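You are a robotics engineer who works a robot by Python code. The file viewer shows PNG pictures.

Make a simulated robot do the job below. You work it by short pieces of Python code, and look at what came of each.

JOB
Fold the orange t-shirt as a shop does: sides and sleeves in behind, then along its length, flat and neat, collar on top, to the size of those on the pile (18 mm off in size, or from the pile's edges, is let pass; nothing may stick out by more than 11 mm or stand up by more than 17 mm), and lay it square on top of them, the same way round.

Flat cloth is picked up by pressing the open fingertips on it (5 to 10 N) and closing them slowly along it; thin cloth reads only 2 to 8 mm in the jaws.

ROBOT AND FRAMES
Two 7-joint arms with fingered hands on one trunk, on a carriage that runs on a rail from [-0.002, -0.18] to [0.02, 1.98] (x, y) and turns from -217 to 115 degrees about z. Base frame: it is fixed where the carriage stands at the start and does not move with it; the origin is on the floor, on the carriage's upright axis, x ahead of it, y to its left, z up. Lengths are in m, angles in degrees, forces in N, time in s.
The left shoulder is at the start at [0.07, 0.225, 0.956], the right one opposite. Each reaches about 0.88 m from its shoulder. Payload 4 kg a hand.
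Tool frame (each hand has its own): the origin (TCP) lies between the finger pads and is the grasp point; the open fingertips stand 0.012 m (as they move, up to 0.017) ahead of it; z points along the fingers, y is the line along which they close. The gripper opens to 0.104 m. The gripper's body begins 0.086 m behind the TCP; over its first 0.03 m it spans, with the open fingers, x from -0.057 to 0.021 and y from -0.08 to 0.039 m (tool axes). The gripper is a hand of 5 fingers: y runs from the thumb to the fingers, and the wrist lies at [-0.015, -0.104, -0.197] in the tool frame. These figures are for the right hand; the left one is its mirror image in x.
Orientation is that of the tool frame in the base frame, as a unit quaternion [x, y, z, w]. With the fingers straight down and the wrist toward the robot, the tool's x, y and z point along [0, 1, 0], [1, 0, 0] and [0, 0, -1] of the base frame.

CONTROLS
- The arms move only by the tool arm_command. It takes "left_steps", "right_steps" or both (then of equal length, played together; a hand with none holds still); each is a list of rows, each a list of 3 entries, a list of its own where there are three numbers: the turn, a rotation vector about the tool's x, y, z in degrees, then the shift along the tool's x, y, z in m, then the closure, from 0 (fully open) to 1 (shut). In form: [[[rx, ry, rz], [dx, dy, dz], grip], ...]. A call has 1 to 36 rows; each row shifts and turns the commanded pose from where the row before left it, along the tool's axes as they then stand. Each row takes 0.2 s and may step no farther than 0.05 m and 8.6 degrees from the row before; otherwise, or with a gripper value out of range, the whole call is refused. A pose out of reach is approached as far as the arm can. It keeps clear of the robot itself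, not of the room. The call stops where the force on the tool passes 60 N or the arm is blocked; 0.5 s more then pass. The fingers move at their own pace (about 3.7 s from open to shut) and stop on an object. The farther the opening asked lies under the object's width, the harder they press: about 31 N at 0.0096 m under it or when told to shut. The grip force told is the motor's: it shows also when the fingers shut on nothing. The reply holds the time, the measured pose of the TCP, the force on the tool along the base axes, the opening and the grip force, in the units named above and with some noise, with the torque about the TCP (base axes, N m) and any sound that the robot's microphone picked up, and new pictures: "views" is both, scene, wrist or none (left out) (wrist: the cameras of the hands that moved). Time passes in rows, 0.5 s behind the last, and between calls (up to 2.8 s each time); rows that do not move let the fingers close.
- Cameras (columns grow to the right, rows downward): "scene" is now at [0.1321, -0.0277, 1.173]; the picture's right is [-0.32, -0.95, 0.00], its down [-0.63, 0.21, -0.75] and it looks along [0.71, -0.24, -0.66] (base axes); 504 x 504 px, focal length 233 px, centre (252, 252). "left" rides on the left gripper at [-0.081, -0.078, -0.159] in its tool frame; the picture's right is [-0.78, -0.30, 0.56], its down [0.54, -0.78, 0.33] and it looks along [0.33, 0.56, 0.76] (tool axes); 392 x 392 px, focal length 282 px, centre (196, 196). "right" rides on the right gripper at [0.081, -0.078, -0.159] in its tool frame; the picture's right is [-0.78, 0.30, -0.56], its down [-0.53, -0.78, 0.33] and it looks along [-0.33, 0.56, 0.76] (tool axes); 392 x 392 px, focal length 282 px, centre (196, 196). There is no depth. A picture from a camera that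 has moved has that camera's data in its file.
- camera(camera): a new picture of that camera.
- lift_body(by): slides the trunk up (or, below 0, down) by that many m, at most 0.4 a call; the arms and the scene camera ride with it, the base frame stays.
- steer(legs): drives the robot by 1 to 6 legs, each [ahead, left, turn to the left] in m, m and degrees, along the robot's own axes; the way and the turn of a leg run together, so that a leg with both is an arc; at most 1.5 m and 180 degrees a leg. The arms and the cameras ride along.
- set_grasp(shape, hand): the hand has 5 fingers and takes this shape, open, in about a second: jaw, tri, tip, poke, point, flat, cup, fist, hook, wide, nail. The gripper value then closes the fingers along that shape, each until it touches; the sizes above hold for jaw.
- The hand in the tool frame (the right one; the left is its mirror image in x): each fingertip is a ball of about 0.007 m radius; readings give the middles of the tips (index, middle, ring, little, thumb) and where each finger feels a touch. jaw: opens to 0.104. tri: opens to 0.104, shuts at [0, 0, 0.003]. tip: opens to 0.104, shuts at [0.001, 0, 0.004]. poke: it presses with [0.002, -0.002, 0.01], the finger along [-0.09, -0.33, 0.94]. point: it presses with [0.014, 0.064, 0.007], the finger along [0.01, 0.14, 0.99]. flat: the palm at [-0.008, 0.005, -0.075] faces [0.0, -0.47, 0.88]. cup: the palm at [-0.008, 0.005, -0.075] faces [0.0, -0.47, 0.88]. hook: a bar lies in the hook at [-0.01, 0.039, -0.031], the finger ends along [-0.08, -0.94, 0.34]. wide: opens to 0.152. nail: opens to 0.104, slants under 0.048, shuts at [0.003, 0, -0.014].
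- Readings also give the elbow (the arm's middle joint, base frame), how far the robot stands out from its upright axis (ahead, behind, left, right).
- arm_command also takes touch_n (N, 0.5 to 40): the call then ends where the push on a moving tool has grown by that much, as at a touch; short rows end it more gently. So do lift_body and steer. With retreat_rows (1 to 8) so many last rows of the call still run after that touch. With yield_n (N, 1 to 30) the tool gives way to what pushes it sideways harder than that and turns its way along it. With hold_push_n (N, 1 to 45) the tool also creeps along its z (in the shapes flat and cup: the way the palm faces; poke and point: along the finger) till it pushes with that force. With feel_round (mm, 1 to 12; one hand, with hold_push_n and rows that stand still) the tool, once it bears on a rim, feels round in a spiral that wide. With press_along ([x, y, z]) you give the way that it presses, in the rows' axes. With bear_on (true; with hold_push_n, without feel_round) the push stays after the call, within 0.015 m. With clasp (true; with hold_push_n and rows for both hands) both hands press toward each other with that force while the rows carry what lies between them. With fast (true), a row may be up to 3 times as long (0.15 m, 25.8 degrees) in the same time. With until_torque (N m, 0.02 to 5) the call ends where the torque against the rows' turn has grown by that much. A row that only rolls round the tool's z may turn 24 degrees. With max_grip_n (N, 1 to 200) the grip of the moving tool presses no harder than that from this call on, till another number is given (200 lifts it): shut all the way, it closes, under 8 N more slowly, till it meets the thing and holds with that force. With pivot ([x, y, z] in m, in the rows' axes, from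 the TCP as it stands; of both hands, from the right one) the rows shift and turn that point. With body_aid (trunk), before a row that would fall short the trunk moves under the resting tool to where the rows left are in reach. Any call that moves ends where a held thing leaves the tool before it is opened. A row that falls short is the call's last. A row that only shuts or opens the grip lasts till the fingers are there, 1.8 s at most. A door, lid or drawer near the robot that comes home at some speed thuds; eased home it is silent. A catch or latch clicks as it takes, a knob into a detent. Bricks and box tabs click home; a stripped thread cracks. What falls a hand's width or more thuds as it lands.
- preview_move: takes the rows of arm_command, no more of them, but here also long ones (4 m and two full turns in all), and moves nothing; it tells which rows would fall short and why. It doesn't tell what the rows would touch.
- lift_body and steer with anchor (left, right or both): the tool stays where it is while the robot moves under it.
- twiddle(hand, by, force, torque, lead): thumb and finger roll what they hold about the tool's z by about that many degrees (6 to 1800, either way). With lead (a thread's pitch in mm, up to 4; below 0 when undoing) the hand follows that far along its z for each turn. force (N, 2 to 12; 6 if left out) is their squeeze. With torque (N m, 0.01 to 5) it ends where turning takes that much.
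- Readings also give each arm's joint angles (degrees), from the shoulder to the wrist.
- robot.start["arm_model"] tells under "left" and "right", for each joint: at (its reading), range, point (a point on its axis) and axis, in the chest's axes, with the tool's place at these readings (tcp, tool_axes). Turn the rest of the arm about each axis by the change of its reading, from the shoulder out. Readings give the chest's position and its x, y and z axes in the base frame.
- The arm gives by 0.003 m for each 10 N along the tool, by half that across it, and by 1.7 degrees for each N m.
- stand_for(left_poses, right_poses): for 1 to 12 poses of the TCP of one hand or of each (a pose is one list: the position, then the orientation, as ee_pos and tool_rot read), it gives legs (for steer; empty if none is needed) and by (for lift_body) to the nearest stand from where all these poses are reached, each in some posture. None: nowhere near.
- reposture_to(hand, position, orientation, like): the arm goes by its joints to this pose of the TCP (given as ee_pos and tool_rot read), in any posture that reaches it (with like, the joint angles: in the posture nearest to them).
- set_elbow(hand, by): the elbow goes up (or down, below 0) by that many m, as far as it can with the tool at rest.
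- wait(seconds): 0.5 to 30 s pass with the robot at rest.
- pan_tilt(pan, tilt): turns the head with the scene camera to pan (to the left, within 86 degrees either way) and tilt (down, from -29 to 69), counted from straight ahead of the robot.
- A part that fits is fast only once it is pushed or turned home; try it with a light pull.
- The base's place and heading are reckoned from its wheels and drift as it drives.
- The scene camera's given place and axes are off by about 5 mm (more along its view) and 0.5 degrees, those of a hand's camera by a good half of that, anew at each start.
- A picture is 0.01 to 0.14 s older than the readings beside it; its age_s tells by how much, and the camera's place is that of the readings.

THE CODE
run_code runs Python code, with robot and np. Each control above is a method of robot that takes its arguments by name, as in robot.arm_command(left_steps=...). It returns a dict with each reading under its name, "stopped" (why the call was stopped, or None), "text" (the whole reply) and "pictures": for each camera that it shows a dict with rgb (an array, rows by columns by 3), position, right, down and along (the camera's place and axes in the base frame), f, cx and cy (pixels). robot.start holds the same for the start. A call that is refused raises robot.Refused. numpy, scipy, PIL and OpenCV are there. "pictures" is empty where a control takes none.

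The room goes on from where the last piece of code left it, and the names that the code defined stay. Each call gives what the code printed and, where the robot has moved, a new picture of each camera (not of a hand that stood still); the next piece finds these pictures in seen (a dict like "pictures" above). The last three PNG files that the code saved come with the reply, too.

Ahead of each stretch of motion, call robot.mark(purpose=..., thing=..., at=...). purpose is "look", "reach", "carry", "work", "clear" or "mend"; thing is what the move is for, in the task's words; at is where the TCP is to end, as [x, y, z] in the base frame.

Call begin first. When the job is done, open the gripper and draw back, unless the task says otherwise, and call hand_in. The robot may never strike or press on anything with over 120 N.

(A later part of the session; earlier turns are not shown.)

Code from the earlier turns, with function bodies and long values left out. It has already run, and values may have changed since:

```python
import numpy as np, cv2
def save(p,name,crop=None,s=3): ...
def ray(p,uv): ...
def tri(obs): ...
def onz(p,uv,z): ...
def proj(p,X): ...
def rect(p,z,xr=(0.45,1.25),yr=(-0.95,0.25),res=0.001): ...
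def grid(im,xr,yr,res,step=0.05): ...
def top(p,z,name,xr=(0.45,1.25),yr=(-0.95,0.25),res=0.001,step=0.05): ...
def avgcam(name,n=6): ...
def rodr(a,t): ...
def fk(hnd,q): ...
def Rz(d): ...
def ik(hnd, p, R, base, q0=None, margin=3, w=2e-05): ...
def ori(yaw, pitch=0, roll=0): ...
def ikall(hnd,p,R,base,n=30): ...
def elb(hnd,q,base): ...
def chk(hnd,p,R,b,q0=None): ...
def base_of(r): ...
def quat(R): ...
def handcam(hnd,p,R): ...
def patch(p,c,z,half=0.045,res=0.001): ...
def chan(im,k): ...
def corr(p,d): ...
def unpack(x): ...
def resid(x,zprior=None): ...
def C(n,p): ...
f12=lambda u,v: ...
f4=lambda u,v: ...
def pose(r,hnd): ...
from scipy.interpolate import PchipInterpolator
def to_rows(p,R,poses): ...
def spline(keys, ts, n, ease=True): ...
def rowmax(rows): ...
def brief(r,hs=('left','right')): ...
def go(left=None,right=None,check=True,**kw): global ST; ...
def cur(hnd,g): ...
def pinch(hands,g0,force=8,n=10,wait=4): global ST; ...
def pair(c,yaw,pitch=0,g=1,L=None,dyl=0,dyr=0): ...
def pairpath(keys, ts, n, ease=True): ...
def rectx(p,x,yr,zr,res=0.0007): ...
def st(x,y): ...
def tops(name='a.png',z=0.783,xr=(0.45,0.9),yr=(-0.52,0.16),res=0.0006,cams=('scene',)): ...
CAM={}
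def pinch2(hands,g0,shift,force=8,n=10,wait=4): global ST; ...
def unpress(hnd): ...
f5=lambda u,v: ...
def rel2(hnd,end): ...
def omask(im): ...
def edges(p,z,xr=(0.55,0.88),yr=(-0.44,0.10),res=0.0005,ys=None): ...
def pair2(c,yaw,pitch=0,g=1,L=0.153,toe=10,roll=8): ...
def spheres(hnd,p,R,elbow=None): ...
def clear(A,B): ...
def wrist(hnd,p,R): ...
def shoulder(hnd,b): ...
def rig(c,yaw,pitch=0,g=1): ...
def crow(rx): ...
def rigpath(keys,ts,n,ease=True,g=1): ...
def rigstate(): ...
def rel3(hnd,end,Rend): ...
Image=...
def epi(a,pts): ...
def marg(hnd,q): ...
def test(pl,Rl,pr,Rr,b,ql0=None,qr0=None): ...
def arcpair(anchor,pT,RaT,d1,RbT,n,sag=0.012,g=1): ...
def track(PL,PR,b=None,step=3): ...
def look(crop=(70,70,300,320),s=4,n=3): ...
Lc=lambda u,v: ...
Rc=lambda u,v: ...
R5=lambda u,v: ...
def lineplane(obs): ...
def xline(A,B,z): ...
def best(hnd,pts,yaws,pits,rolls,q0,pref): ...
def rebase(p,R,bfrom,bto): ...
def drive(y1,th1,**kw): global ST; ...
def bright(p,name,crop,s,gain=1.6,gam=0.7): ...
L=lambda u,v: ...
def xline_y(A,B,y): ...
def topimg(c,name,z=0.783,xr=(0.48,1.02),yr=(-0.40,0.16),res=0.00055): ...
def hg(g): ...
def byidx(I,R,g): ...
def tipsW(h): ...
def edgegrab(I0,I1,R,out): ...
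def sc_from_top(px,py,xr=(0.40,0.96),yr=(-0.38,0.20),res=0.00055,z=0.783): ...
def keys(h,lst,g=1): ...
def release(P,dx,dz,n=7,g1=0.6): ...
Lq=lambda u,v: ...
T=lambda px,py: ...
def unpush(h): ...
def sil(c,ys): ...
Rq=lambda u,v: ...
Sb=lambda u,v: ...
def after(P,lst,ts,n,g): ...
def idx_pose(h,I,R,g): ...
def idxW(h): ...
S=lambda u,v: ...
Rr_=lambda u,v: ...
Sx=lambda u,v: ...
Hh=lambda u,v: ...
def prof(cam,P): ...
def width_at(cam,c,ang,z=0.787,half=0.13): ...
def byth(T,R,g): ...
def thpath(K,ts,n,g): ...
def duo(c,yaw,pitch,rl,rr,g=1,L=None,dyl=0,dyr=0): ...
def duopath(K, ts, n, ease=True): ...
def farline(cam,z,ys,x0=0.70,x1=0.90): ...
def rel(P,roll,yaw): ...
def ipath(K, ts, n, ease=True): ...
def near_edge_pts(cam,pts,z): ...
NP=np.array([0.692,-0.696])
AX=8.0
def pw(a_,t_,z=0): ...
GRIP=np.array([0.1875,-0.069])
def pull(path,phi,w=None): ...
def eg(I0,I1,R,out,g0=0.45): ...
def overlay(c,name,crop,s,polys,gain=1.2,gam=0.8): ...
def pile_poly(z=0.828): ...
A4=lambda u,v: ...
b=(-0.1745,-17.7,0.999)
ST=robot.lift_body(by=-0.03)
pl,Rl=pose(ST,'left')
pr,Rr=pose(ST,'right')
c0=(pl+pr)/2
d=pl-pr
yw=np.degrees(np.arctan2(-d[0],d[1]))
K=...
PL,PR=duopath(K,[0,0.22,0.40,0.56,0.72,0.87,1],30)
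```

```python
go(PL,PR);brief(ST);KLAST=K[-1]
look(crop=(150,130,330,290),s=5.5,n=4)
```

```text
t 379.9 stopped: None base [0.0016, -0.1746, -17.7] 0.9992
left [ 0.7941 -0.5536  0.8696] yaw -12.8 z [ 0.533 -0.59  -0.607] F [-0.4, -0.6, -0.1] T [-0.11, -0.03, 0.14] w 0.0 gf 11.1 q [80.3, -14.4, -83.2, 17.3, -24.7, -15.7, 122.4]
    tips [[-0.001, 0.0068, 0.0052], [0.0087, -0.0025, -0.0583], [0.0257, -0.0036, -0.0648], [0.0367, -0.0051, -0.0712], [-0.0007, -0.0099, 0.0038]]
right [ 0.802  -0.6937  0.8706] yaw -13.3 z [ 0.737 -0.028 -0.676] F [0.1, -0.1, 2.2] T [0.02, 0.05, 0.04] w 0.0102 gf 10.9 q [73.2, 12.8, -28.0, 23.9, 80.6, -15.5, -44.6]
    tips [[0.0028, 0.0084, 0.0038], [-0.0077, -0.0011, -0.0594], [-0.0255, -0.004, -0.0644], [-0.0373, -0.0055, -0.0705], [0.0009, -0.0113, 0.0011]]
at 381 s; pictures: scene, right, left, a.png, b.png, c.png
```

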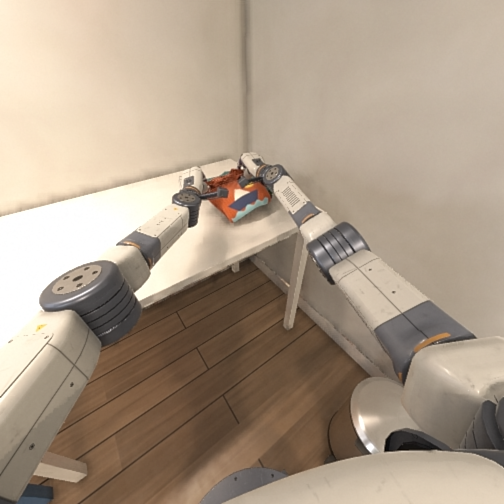

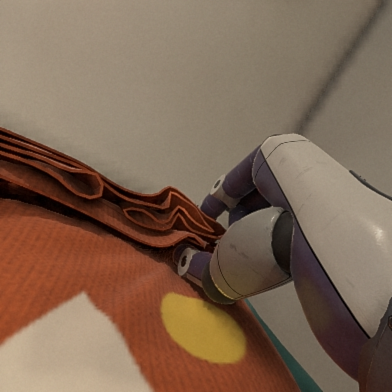

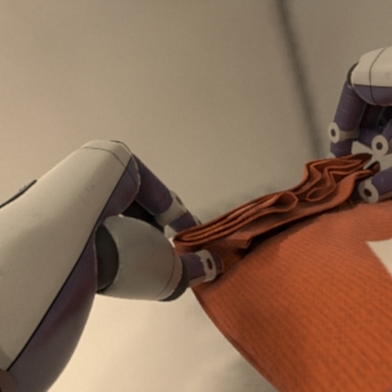

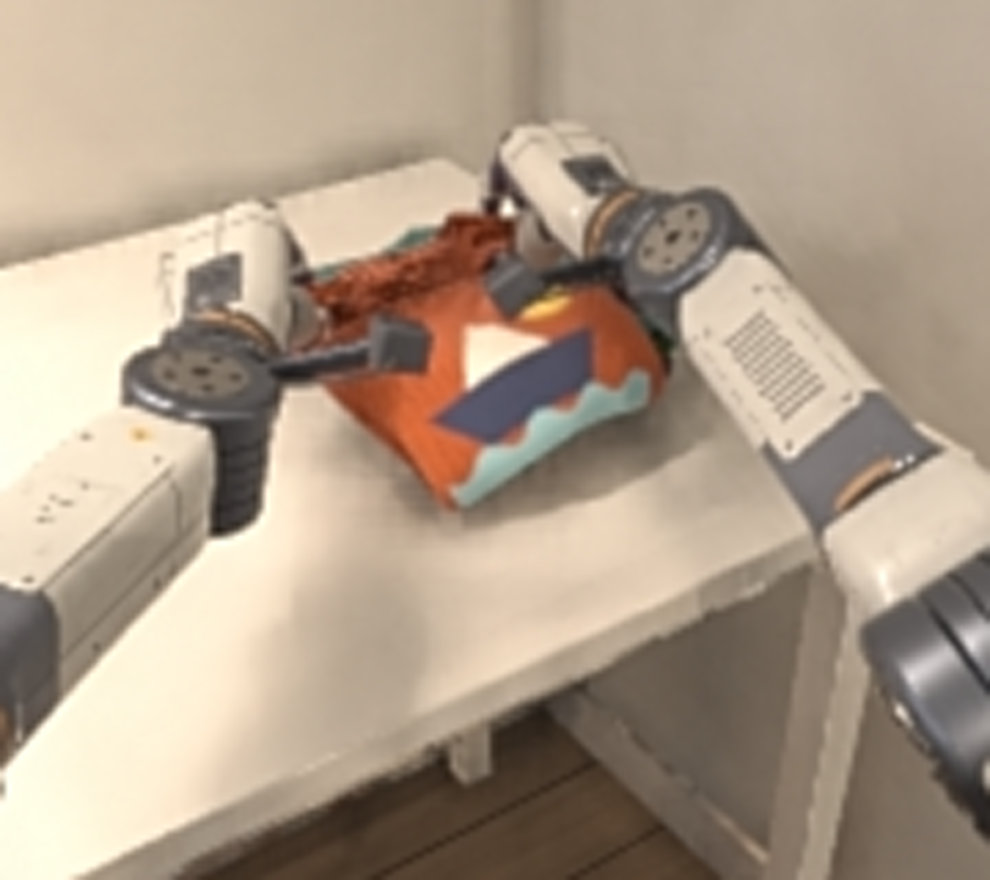

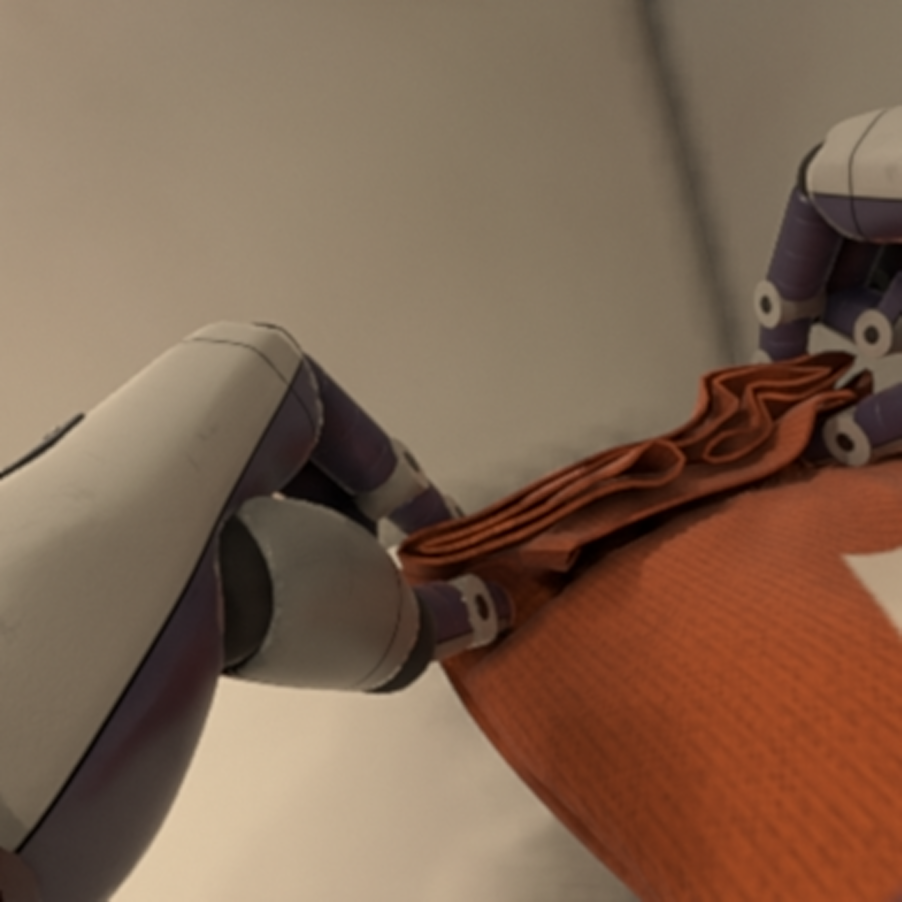

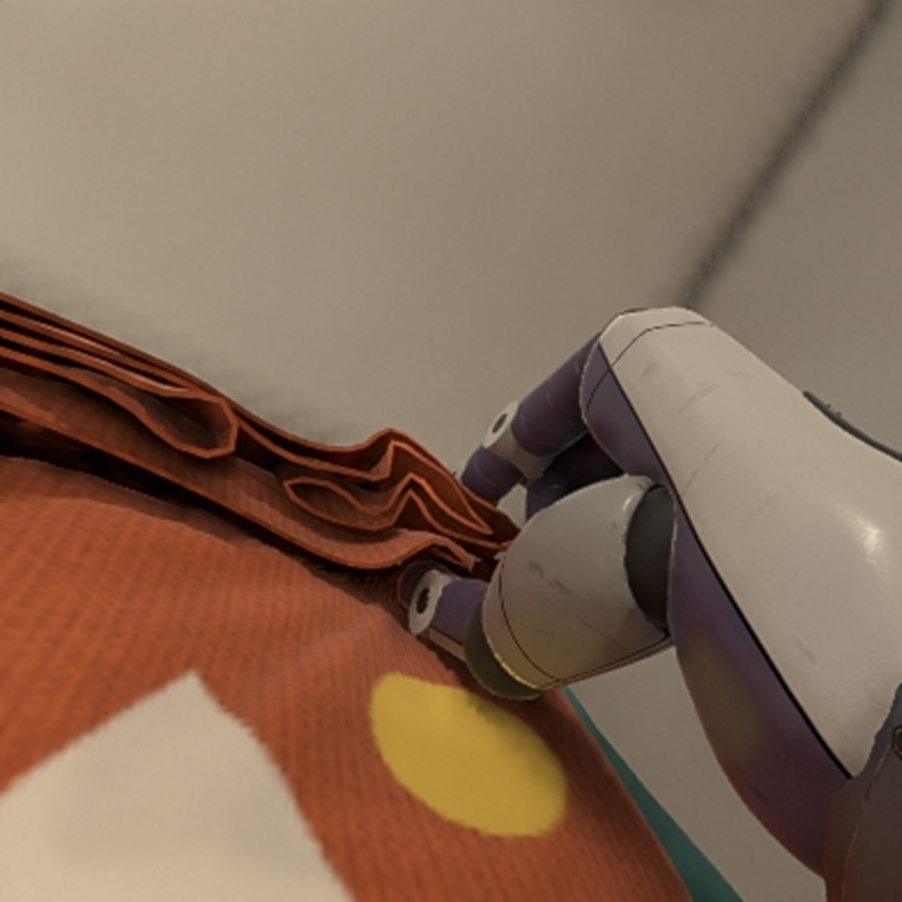

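```python
pl,Rl=pose(ST,'left');pr,Rr=pose(ST,'right')
KL=[(pl,Rl,1.0),(pl+[-0.002,0.002,0.010],Rl,0.75),(pl+[-0.018,0.016,0.022],Rl,0.55),(pl+[-0.075,0.06,0.05],ori(-14,45,24),0.5),(np.array([0.60,-0.39,0.99]),ori(-18,40,15),0.5)]
PL=spline(KL,[0,0.2,0.38,0.6,1],18)
for p,R,g in PL[:10]: print((p+R@[0,hg(g),0.004]).round(3),(p+R@[0,-hg(g),0.003]).round(3),round(g,2))
track(PL,[(pr,Rr,1)]*len(PL),step=3)
for th in (15,25,35):
    b=(-0.1746,th,0.999);q=ST['right_joint angles'];o=[]
    for p,o_ in [(pr,(-13,47,-8)),(pw(0.15,-0.042,0.876),(-13,43,-8)),(pw(0.1875,-0.069,0.876),(-13,42,-8)),(pw(0.23,-0.069,0.88),(-15,42,-5)),(pw(0.23,0.06,0.88),(-15,42,-5))]:
        q,e=ik('right',p,ori(*o_),b,q);o.append((q.round().astype(int).tolist(),round(e*1000)))
    print(th,o)
```

```text
[ 0.802 -0.557  0.875] [ 0.79  -0.554  0.862] 0.96
[ 0.804 -0.557  0.879] [ 0.788 -0.553  0.862] 0.91
[ 0.805 -0.557  0.884] [ 0.785 -0.552  0.862] 0.85
[ 0.807 -0.557  0.889] [ 0.782 -0.551  0.863] 0.78
[ 0.808 -0.556  0.895] [ 0.778 -0.549  0.863] 0.71
[ 0.805 -0.552  0.902] [ 0.77  -0.544  0.865] 0.64
[ 0.8   -0.546  0.909] [ 0.76  -0.537  0.867] 0.57
[ 0.79  -0.538  0.917] [ 0.747 -0.527  0.872] 0.54
[ 0.773 -0.524  0.926] [ 0.728 -0.513  0.88 ] 0.52
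[ 0.753 -0.508  0.936] [ 0.707 -0.497  0.89 ] 0.51
2 [ 81. -13. -83.  20. -20. -17. 118.] 0.0 [ 73.  13. -28.  25.  80. -16. -43.] 0.0 0.029 0.838
5 [ 81.  -8. -85.  32. -13. -23. 112.] 0.0 [ 73.  13. -28.  25.  80. -16. -43.] 0.0 0.039 0.838
8 [ 83.   4. -87.  58.  -2. -38. 105.] 0.0 [ 73.  13. -28.  25.  80. -16. -43.] 0.0 0.076 0.838
11 [ 88.  15. -88.  82.   7. -53.  99.] 0.0 [ 73.  13. -28.  25.  80. -16. -43.] 0.0 0.093 0.838
14 [ 93.  22. -87.  99.  15. -65.  95.] 0.0 [ 73.  13. -28.  25.  80. -16. -43.] 0.0 0.126 0.838
17 [ 97.  26. -86. 109.  22. -72.  93.] 0.0 [ 73.  13. -28.  25.  80. -16. -43.] 0.0 0.165 0.838
15 [([29, 43, 27, 71, 48, -36, -18], 0), ([46, 46, 19, 51, 50, -36, -27], 0), ([72, 46, 18, 17, 56, -31, -57], 0), ([80, 43, 14, 7, 54, -19, -59], 20), ([59, 25, 29, 51, 12, -35, -21], 0)]
25 [([20, 43, 51, 75, 48, -44, -28], 0), ([33, 51, 42, 57, 49, -43, -32], 0), ([54, 55, 34, 31, 52, -38, -49], 0), ([77, 56, 28, 7, 48, -24, -63], 6), ([83, 50, 17, 5, 39, -28, -48], 60)]
35 [([14, 44, 73, 75, 49, -51, -36], 0), ([20, 55, 66, 58, 49, -48, -38], 0), ([36, 64, 55, 34, 53, -42, -50], 0), ([70, 69, 41, 8, 45, -28, -66], 1), ([42, 41, 55, 64, 19, -46, -28], 0)]
at 381 s; pictures: none, as the robot has not moved
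```

```python
robot.mark(purpose='clear',thing='folded orange t-shirt (left shoulder)',at=PL[-1][0].round(3).tolist())
go(left=PL);brief(ST)
q=ST['right_joint angles'];pr,Rr=pose(ST,'right')
for th in np.arange(-15,29,6):
    b=(-0.1746,th,0.999);q,e=ik('right',pr,Rr,b,q);print(th,q.round(),elb('right',q,b).round(3))
print(ST['right_elbow'])
look(crop=(150,130,330,290),s=5.5,n=4)
```

```text
t 385.0 stopped: None base [0.0016, -0.1746, -17.7] 0.9993
left [ 0.601  -0.3901  0.9897] yaw -17.9 z [ 0.513 -0.437 -0.739] F [-0.1, -0.8, -0.2] T [-0.04, -0.01, 0.11] w 0.0513 gf 0.1 q [98.9, 27.1, -88.6, 109.3, 22.5, -71.0, 94.9]
    tips [[0.0002, 0.0336, 0.0037], [0.0094, -0.0048, -0.0475], [0.0253, -0.0074, -0.0565], [0.037, -0.0092, -0.062], [0.0002, -0.0355, 0.0028]]
right [ 0.8022 -0.6931  0.8701] yaw -13.1 z [ 0.736 -0.025 -0.676] F [0.4, 0.0, 2.3] T [0.01, 0.04, 0.02] w 0.0102 gf 11.6 q [73.1, 12.8, -28.3, 24.2, 80.2, -15.5, -44.0]
    tips [[0.0028, 0.0084, 0.0038], [-0.0077, -0.0011, -0.0594], [-0.0255, -0.004, -0.0644], [-0.0373, -0.0055, -0.0705], [0.0009, -0.0113, 0.0011]]
-15 [ 69.  19. -29.  34.  69. -17. -29.] [ 0.282 -0.588  0.898]
-9 [ 61.  28. -22.  46.  55. -20. -15.] [ 0.282 -0.602  0.868]
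-3 [ 54.  36. -16.  55.  50. -23.  -8.] [ 0.283 -0.611  0.85 ]
3 [ 46.  44. -10.  62.  48. -24.  -3.] [ 0.284 -0.619  0.84 ]
9 [ 35.  51.  -1.  67.  49. -25.   1.] [ 0.283 -0.626  0.837]
15 [ 22.  57.  11.  71.  51. -24.   3.] [ 0.282 -0.63   0.838]
21 [  6.  59.  28.  74.  54. -25.  -0.] [ 0.285 -0.623  0.834]
27 [ -6.  57.  46.  75.  58. -28.  -7.] [ 0.292 -0.606  0.824]
[0.285, -0.575, 0.919]
at 386 s; pictures: scene, left, a.png, b.png, c.png
```

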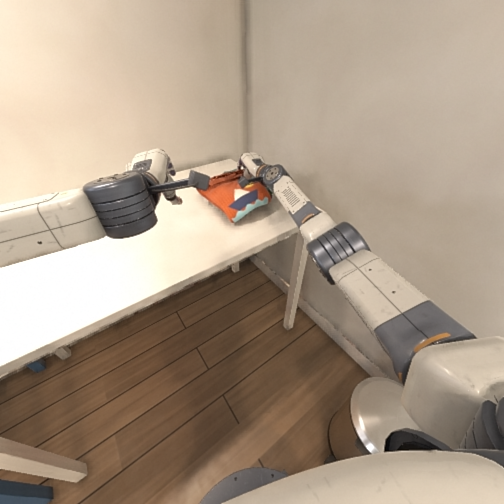

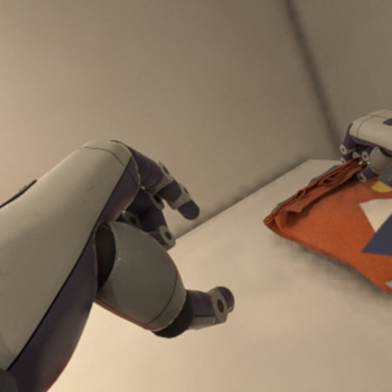

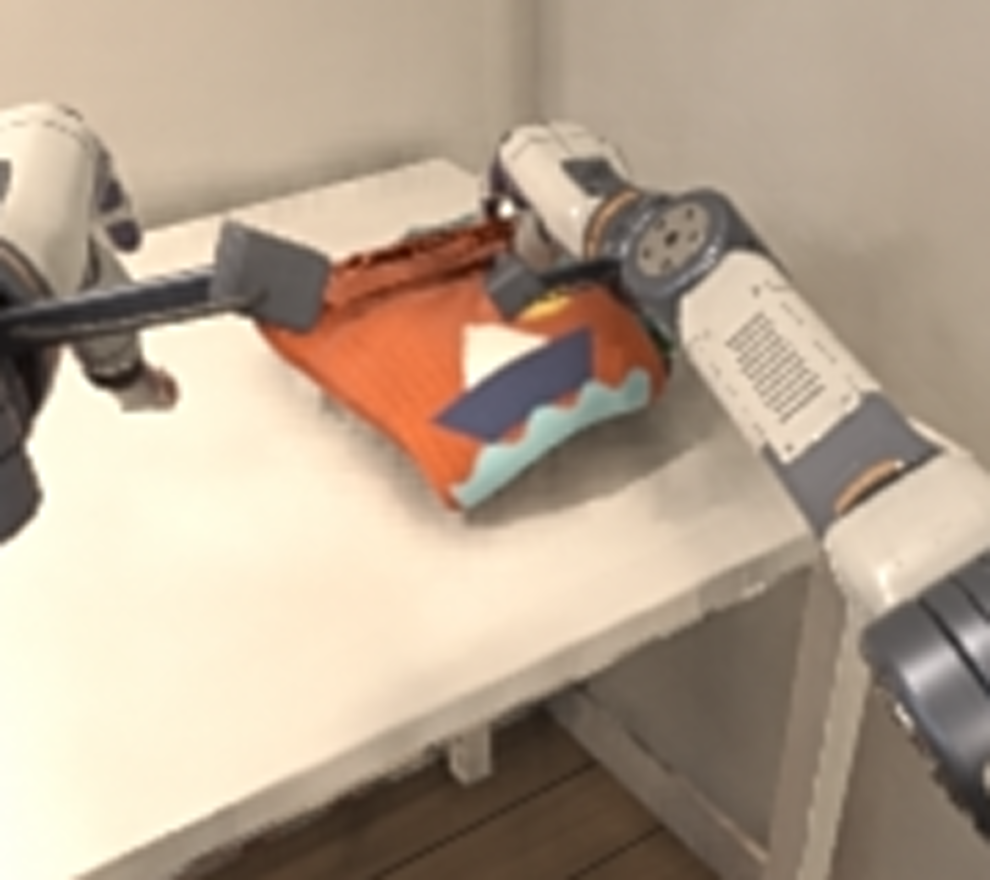

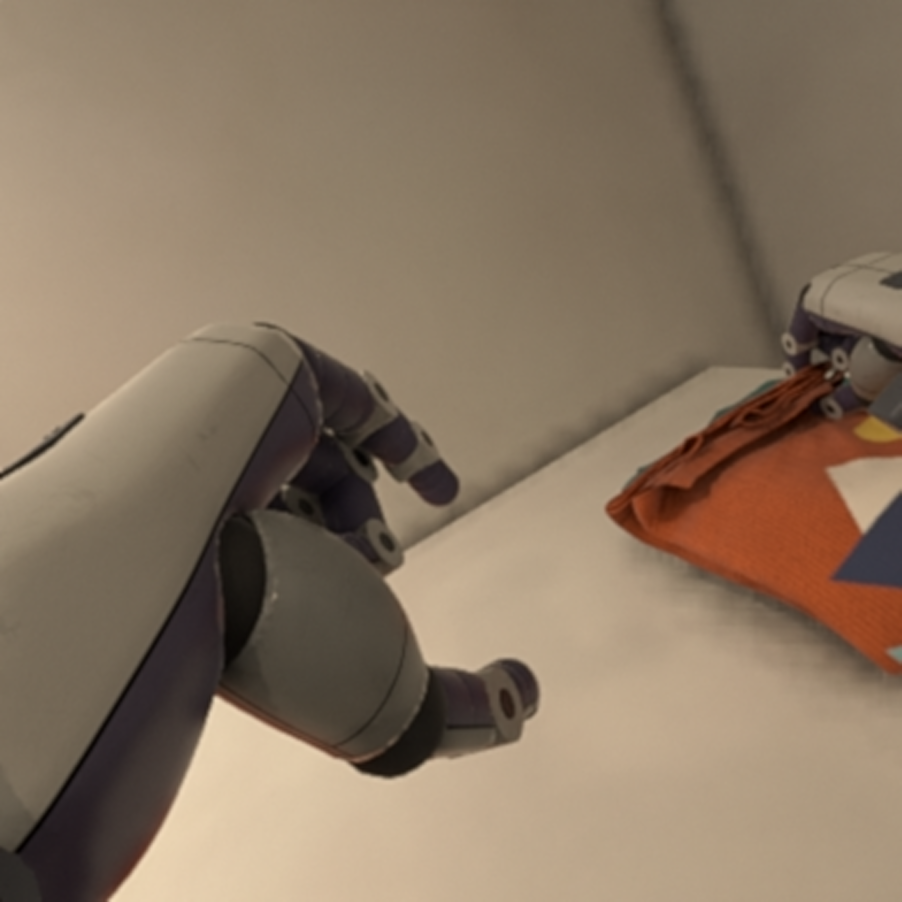

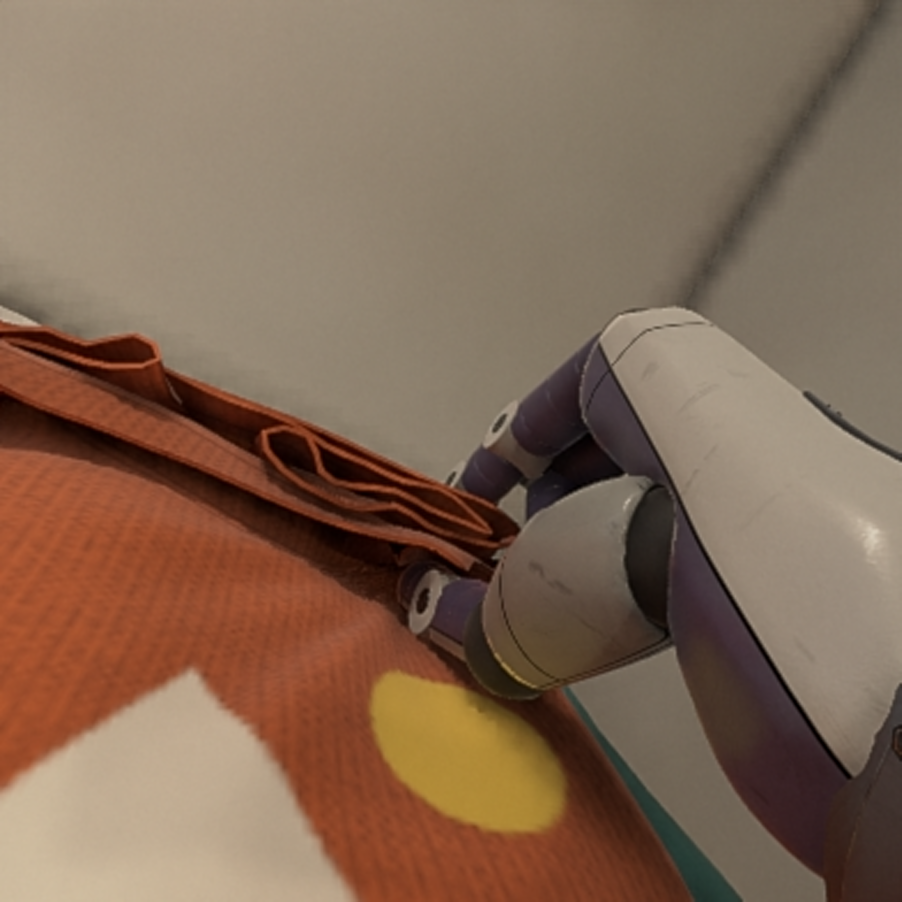

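```python
robot.mark(purpose='carry',thing='folded orange t-shirt',at=pw(0.1875,-0.069,0.875).round(3).tolist())
drive(-0.1775,26,anchor='right');brief(ST);print(ST['right_elbow'],ST['left_elbow'])
ST=robot.pan_tilt(pan=-58,tilt=30);
CAM['scene']=C('scene',avgcam('scene',6));CAM['right']=C('right',avgcam('right',4))
uv=proj(CAM['scene'],pw(0.1,0,0.83));print(uv,CAM['scene']['position'])
cr=(int(uv[0])-70,int(uv[1])-60,int(uv[0])+70,int(uv[1])+60)
overlay('scene','a.png',cr,7,[(pile_poly(0.83),(0,0,255))],gain=1.0,gam=1.0)
```

```text
t 392.7 stopped: None base [-0.0025, -0.1777, 26.6] 1.0002
left [0.5781 0.0895 0.9898] yaw 26.2 z [ 0.673  0.043 -0.738] F [0.1, -0.6, -0.3] T [-0.02, -0.07, 0.11] w 0.0513 gf 0.0 q [98.8, 27.1, -88.7, 109.3, 22.4, -71.0, 95.0]
    tips [[0.0002, 0.0336, 0.0037], [0.0094, -0.0048, -0.0475], [0.0253, -0.0074, -0.0565], [0.037, -0.0092, -0.062], [0.0002, -0.0355, 0.0028]]
right [ 0.8073 -0.685   0.8703] yaw -12.7 z [ 0.738 -0.02  -0.675] F [0.0, 0.4, 1.1] T [0.02, 0.02, -0.05] w 0.0102 gf 11.1 q [-22.2, 66.7, 40.6, 75.3, 51.8, -15.5, 18.4]
    tips [[0.0028, 0.0084, 0.0038], [-0.0077, -0.0011, -0.0594], [-0.0255, -0.004, -0.0644], [-0.0373, -0.0055, -0.0705], [-0.0002, -0.0109, 0.0006]]
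[0.275, -0.648, 0.881] [0.174, 0.313, 1.048]
[267.30501821 236.31306062] [ 0.11808473 -0.2017979   1.2410042 ]
at 395 s; pictures: scene, right, left, a.png
```

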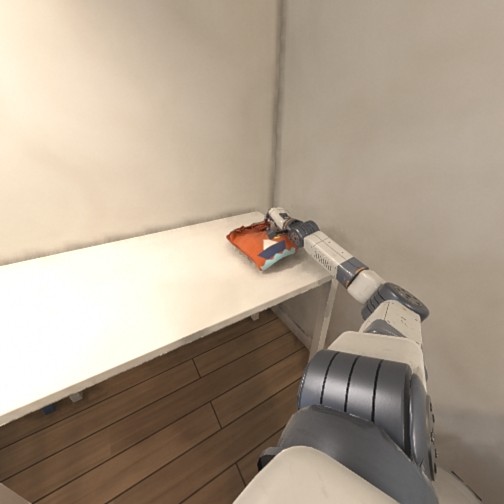

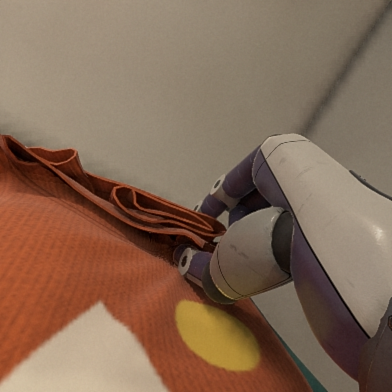

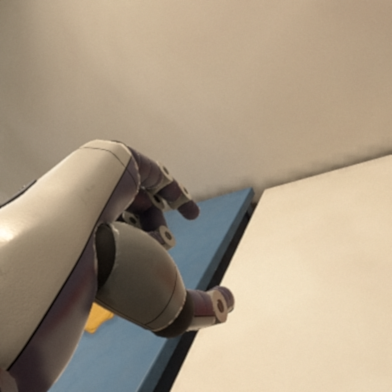

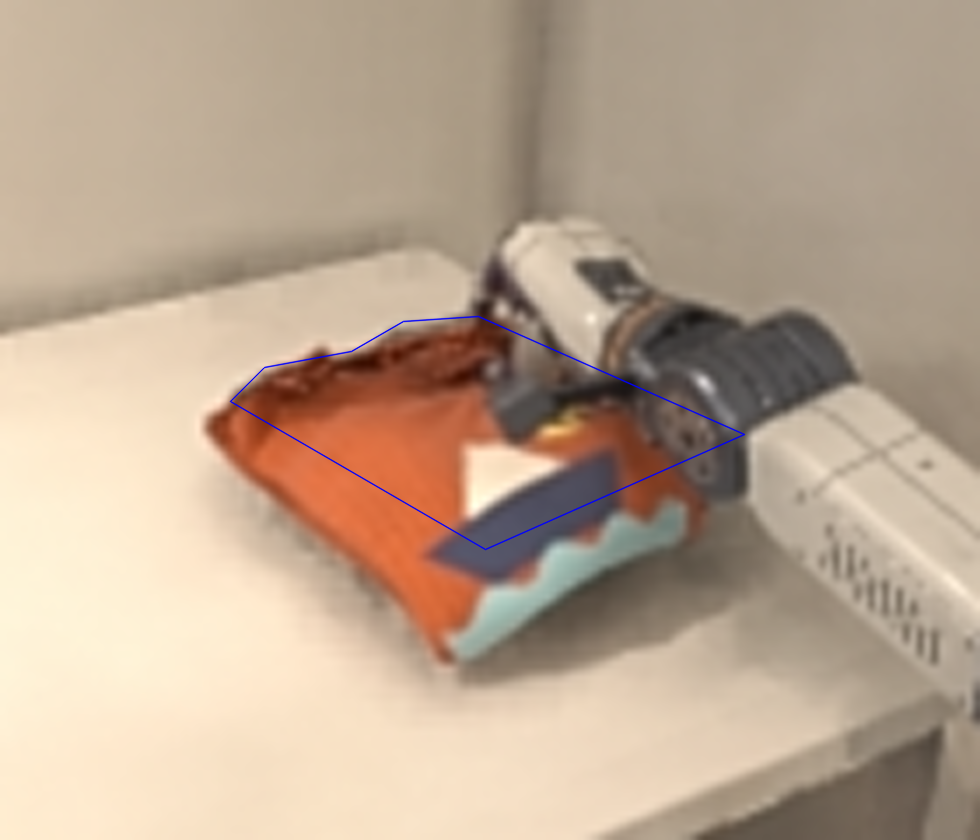

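```python
def pf(p): 
    c,s=np.cos(np.radians(AX)),np.sin(np.radians(AX));d=np.array(p[:2])-NP;return np.array([d[0]*c+d[1]*s,-d[0]*s+d[1]*c]).round(4)
c_=CAM['scene'];Z=lambda u,v:(cr[0]+(u+.5)/7-.5,cr[1]+(v+.5)/7-.5)
print('table far-right',onz(c_,Z(428,247),0.78).round(3),'near edge',onz(c_,Z(600,835),0.78).round(3),onz(c_,Z(930,700),0.78).round(3))
pr,Rr=pose(ST,'right');print(pf(pr))
K=[(pr,Rr,1),(pw(0.128,-0.019,0.877),ori(-12,44,-8),1),(pw(0.162,-0.052,0.878),ori(-11,42,-8),1)]
PR=spline(K,[0,0.3,1],12);print(rowmax(to_rows(pr,Rr,PR)))
go(right=PR);brief(ST,('right',));print(pf(pose(ST,'right')[0]),ST['right_elbow'])
CAM['scene']=C('scene',avgcam('scene',8));CAM['right']=C('right',avgcam('right',4))
overlay('scene','a.png',cr,7,[],gain=1.0,gam=1.0)
overlay('scene','b.png',cr,7,[(pile_poly(0.83),(0,0,255))],gain=1.0,gam=1.0)
save(CAM['right'],'c.png',s=2.3)
```

```text
table far-right [ 1.164 -0.877  0.78 ] near edge [ 0.529 -0.556  0.78 ] [ 0.523 -0.749  0.78 ]
[ 0.1157 -0.0052]
(np.float64(1.0), np.float64(0.0069))
t 400.9 stopped: None base [-0.0025, -0.1777, 26.6] 1.0005
right [ 0.8597 -0.7248  0.8776] yaw -11.2 z [ 0.673  0.011 -0.74 ] F [-0.1, 0.7, 0.0] T [0.0, 0.03, -0.04] w 0.0099 gf 11.2 q [15.1, 81.3, -7.1, 48.7, 114.3, -14.1, -30.6]
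    tips [[0.0028, 0.0084, 0.0038], [-0.0077, -0.0011, -0.0594], [-0.0255, -0.004, -0.0644], [-0.0373, -0.0055, -0.0705], [0.0012, -0.0114, 0.0005]]
[ 0.1621 -0.0519] [0.342, -0.635, 0.953]
at 402 s; pictures: scene, right, a.png, b.png, c.png
```

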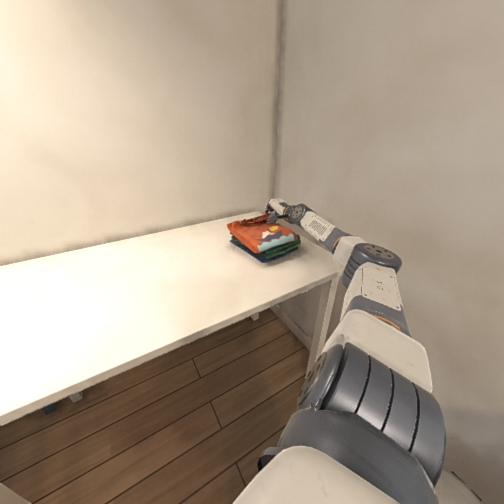

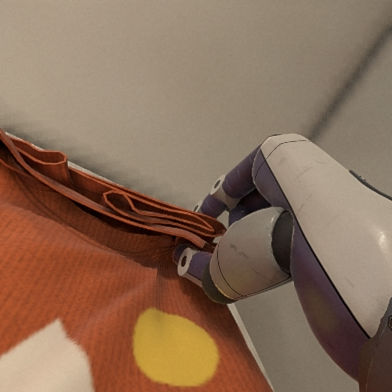

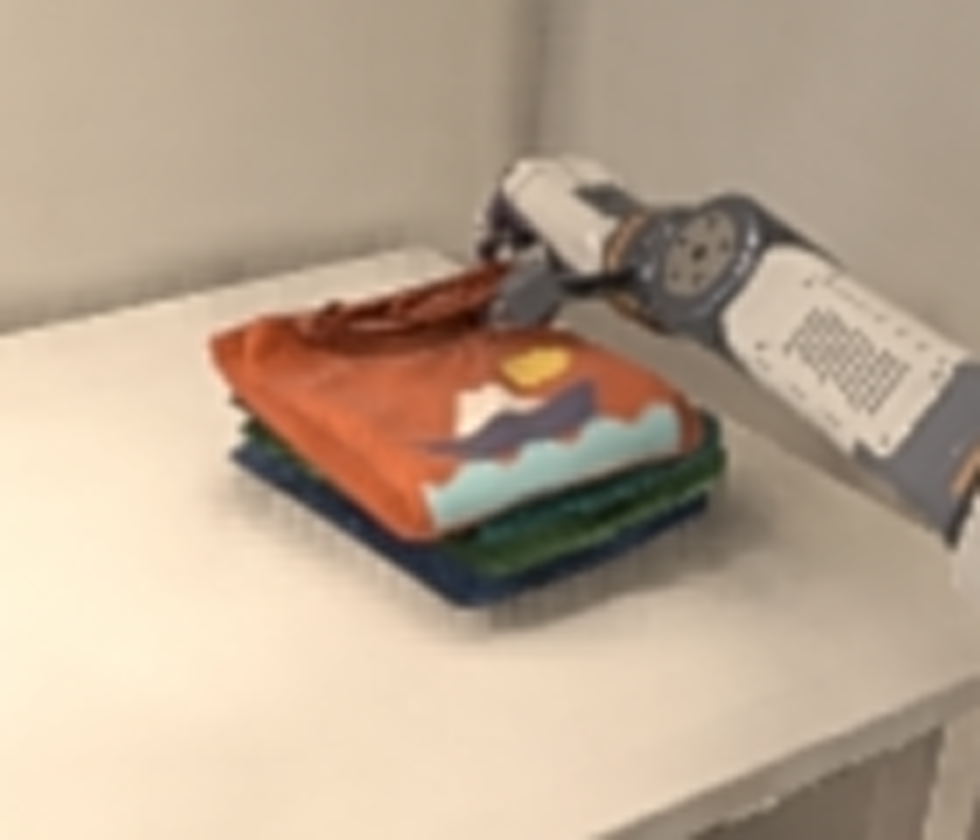

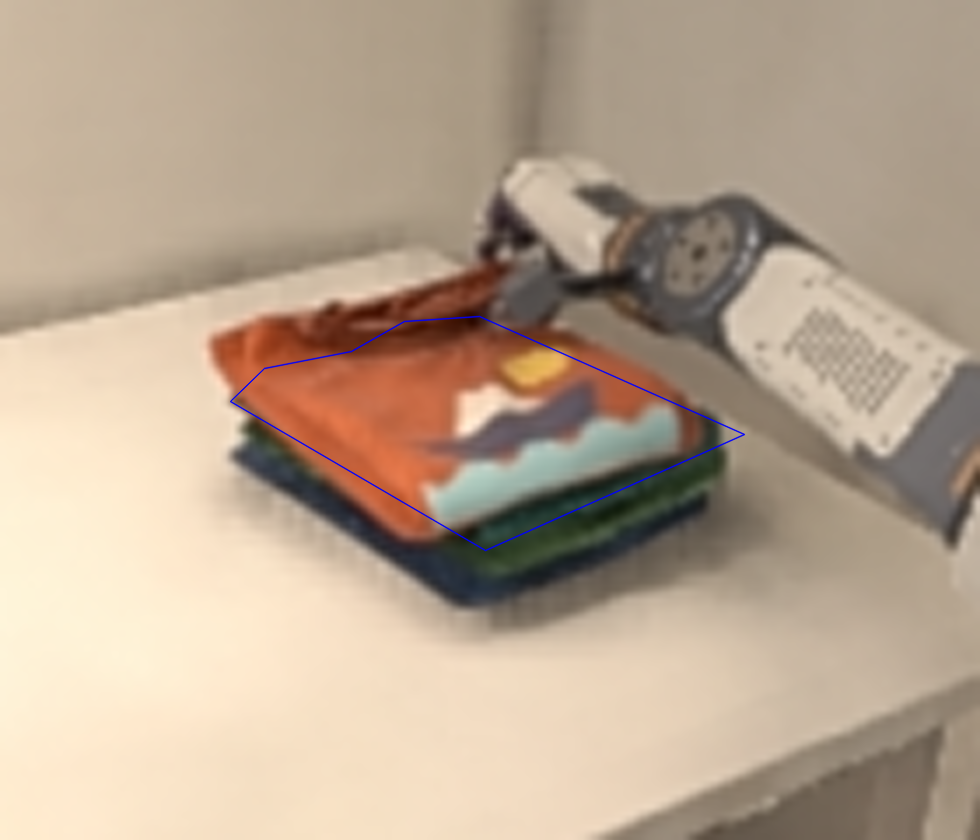

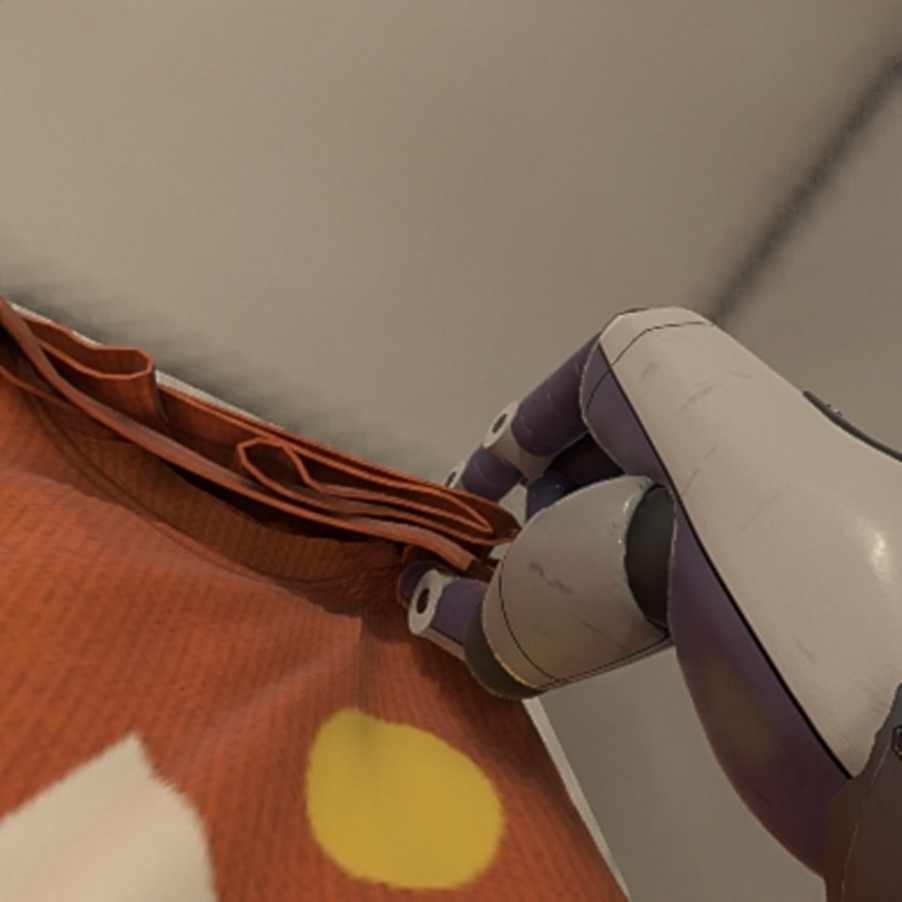

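```python
def piletop(c,name,z,res=0.0004,ar=(-0.06,0.30),tr=(-0.16,0.18),gain=1.1):
    p=CAM[c];As=np.arange(ar[1],ar[0],-res);Ts=np.arange(tr[1],tr[0],-res);T,A=np.meshgrid(Ts,As)
    cs,sn=np.cos(np.radians(AX)),np.sin(np.radians(AX))
    V=np.stack([NP[0]+A*cs-T*sn,NP[1]+A*sn+T*cs,np.full_like(A,z)],-1)-p['position'];zz=np.maximum(V@p['along'],1e-3)
    u_=p['cx']+p['f']*(V@p['right'])/zz;v_=p['cy']+p['f']*(V@p['down'])/zz
    im=cv2.remap(p['rgb'],(u_-0.5).astype(np.float32),(v_-0.5).astype(np.float32),cv2.INTER_CUBIC)
    im=np.ascontiguousarray(np.clip(im.astype(np.float32)*gain,0,255).astype(np.uint8))
    px=lambda a_,t_:(int(round((tr[1]-t_)/res)),int(round((ar[1]-a_)/res)))
    for a_ in np.arange(-0.04,0.29,0.02): cv2.line(im,px(a_,tr[1]),px(a_,tr[1]-0.008),(0,0,0),1);cv2.putText(im,'%.2f'%a_,px(a_-0.002,tr[1]-0.009),0,0.4,(0,0,0),1)
    for t_ in np.arange(-0.14,0.17,0.02): cv2.line(im,px(ar[1],t_),px(ar[1]-0.008,t_),(0,0,0),1);cv2.putText(im,'%.2f'%t_,px(ar[1]-0.014,t_+0.008),0,0.4,(0,0,0),1)
    cv2.polylines(im,[np.array([px(*q) for q in [(0,0.097),(0.218,0.097),(0.243,0.055),(0.228,0),(0.243,-0.055),(0.218,-0.097),(0,-0.097)]],np.int32)],True,(0,0,255),1)
    Image.fromarray(im).save(name)
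CAM['scene']=C('scene',avgcam('scene',12))
piletop('scene','a.png',0.843);piletop('scene','b.png',0.855);piletop('right','c.png',0.855);print(CAM['right']['position'],pf(CAM['right']['position']),pf(CAM['scene']['position']))
```

```text
[ 0.700967   -0.63392269  0.94807719] [0.0175 0.0602] [-0.4994  0.5691]
at 402 s; pictures: a.png, b.png, c.png
```

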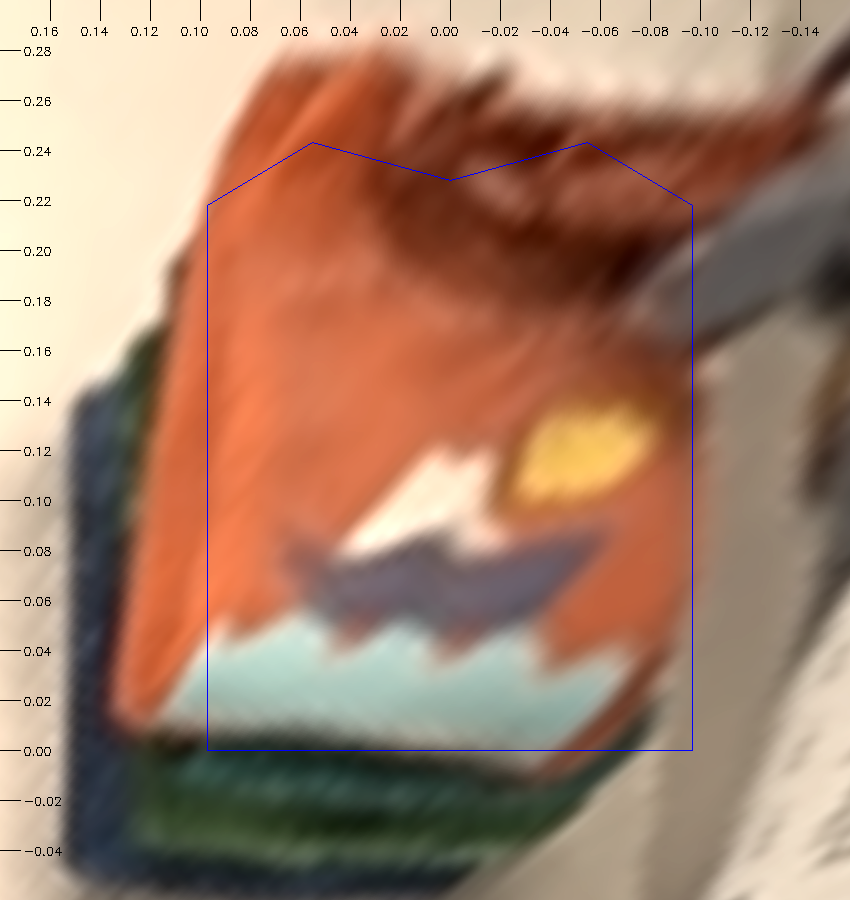

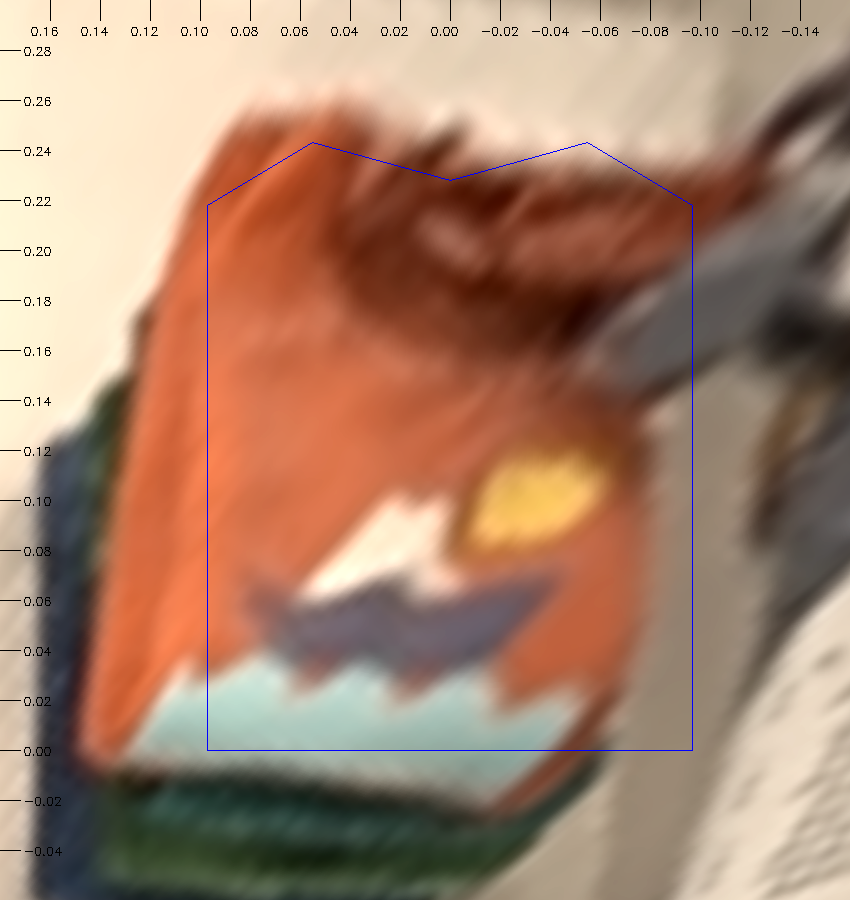

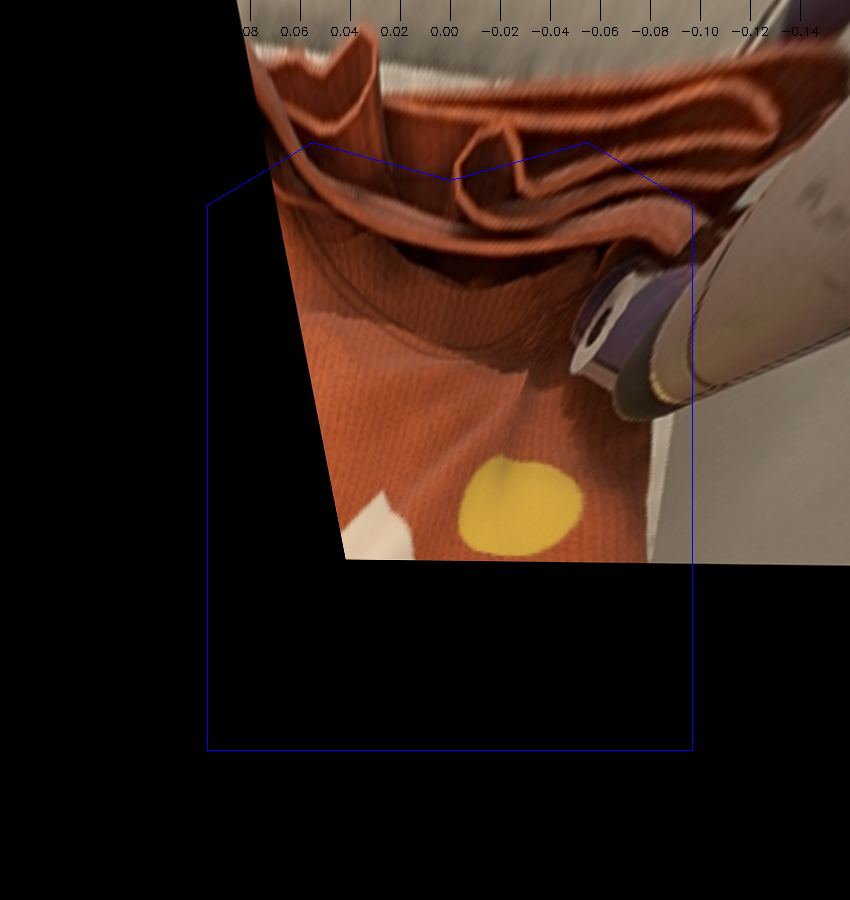

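```python
pr,Rr=pose(ST,'right');R1=ori(-11,40,-8)
PR=spline([(pr,Rr,1),(pw(0.166,-0.068,0.876),R1,1)],[0,1],5)
T0=PR[-1][0]+R1@np.array([0.001,-0.011,0.001]);print(pf(T0),T0)
def tpath(K,ts,n,ease=True):
    # a,t,z of thumb, yaw,pitch,roll,g
    u_=np.linspace(0,1,n+1)[1:]
    if ease: u_=0.5*u_+0.5*(3*u_**2-2*u_**3)
    Kk=PchipInterpolator(ts,np.array(K,float))(u_)
    return [byth(pw(*k[:3]),ori(*k[3:6]),k[6]) for k in Kk]
a0,t0_=pf(T0)
P2=tpath([[a0,t0_,T0[2],-11,40,-8,0.945],[a0+0.002,t0_,T0[2],-11,40,-8,0.72],[0.172,t0_,0.867,-12,40,-8,0.55],[0.197,t0_,0.865,-14,42,-7,0.52],[0.218,t0_,0.863,-16,44,-6,0.56]],[0,0.27,0.5,0.78,1],17)
b=base_of(ST);q=ST['right_joint angles']
for p,R,g in PR[-1:]+P2[1::3]+P2[-1:]:
    q,e=ik('right',p,R,b,q);print(pf(p),p[2].round(3),round(g,2),q.round(),round(e,4))
print(robot.preview_move(right_steps=to_rows(pr,Rr,PR+P2))['text'])
```

```text
[ 0.1589 -0.0644] [ 0.85832913 -0.73762334  0.86827736]
[ 0.166 -0.068] 0.876 1.0 [ 30.  77. -11.  40. 109. -23. -37.] 0.0
[ 0.1677 -0.0678] 0.88 0.88 [ 32.  77. -12.  39. 108. -23. -36.] 0.0
[ 0.1747 -0.0697] 0.885 0.73 [ 41.  75. -14.  36. 104. -26. -38.] 0.0
[ 0.1902 -0.0722] 0.89 0.56 [ 55.  71. -18.  27.  98. -28. -43.] 0.0
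[ 0.2088 -0.0731] 0.89 0.52 [ 70.  65. -19.  14.  96. -28. -55.] 0.0001
[ 0.2258 -0.0733] 0.889 0.53 [ 76.  62. -18.   7.  96. -24. -64.] 0.0046
[ 0.2366 -0.073 ] 0.887 0.56 [ 76.  60. -16.   7.  97. -20. -65.] 0.0081
[ 0.2366 -0.073 ] 0.887 0.56 [ 76.  60. -16.   7.  96. -20. -65.] 0.0081
right hand would fall short: row 18, 19, 22 (row 18: the arm is stretched; short by 0.005 m and 1.0 degrees; no clear posture reaches the last pose from here; with body_aid the robot looks for a place from which the rows are in reach)
right fingertips at the last pose, as now bent (base frame): [[0.945, -0.736, 0.89], [0.892, -0.739, 0.927], [0.883, -0.753, 0.929], [0.875, -0.764, 0.931], [0.93, -0.733, 0.879]]
at 402 s; pictures: scene
```

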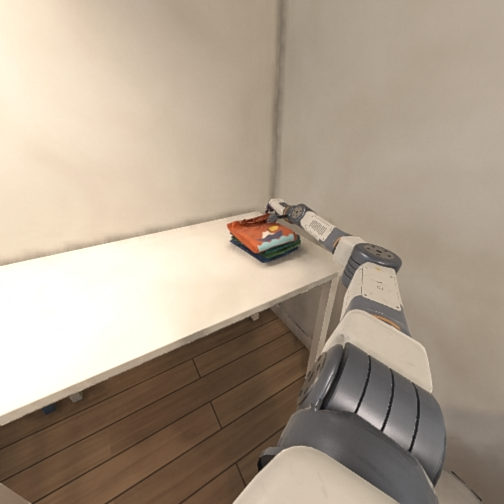

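```python
go(right=PR);brief(ST,('right',));print(pf(pose(ST,'right')[0]))
CAM['scene']=C('scene',avgcam('scene',12));CAM['right']=C('right',avgcam('right',4))
overlay('scene','a.png',cr,7,[],gain=1.0,gam=1.0);piletop('scene','b.png',0.843);piletop('right','c.png',0.855)
```

```text
t 403.1 stopped: None base [-0.0025, -0.1777, 26.6] 1.0004
right [ 0.866  -0.7401  0.8758] yaw -11.0 z [ 0.656  0.016 -0.755] F [-0.3, 1.0, 0.2] T [0.0, 0.03, -0.05] w 0.0099 gf 11.1 q [30.6, 76.6, -10.4, 39.9, 108.7, -22.3, -36.9]
    tips [[0.0028, 0.0084, 0.0038], [-0.0077, -0.0011, -0.0594], [-0.0255, -0.004, -0.0644], [-0.0373, -0.0055, -0.0705], [0.0012, -0.0114, 0.0005]]
[ 0.1662 -0.0679]
at 404 s; pictures: scene, right, a.png, b.png, c.png
```

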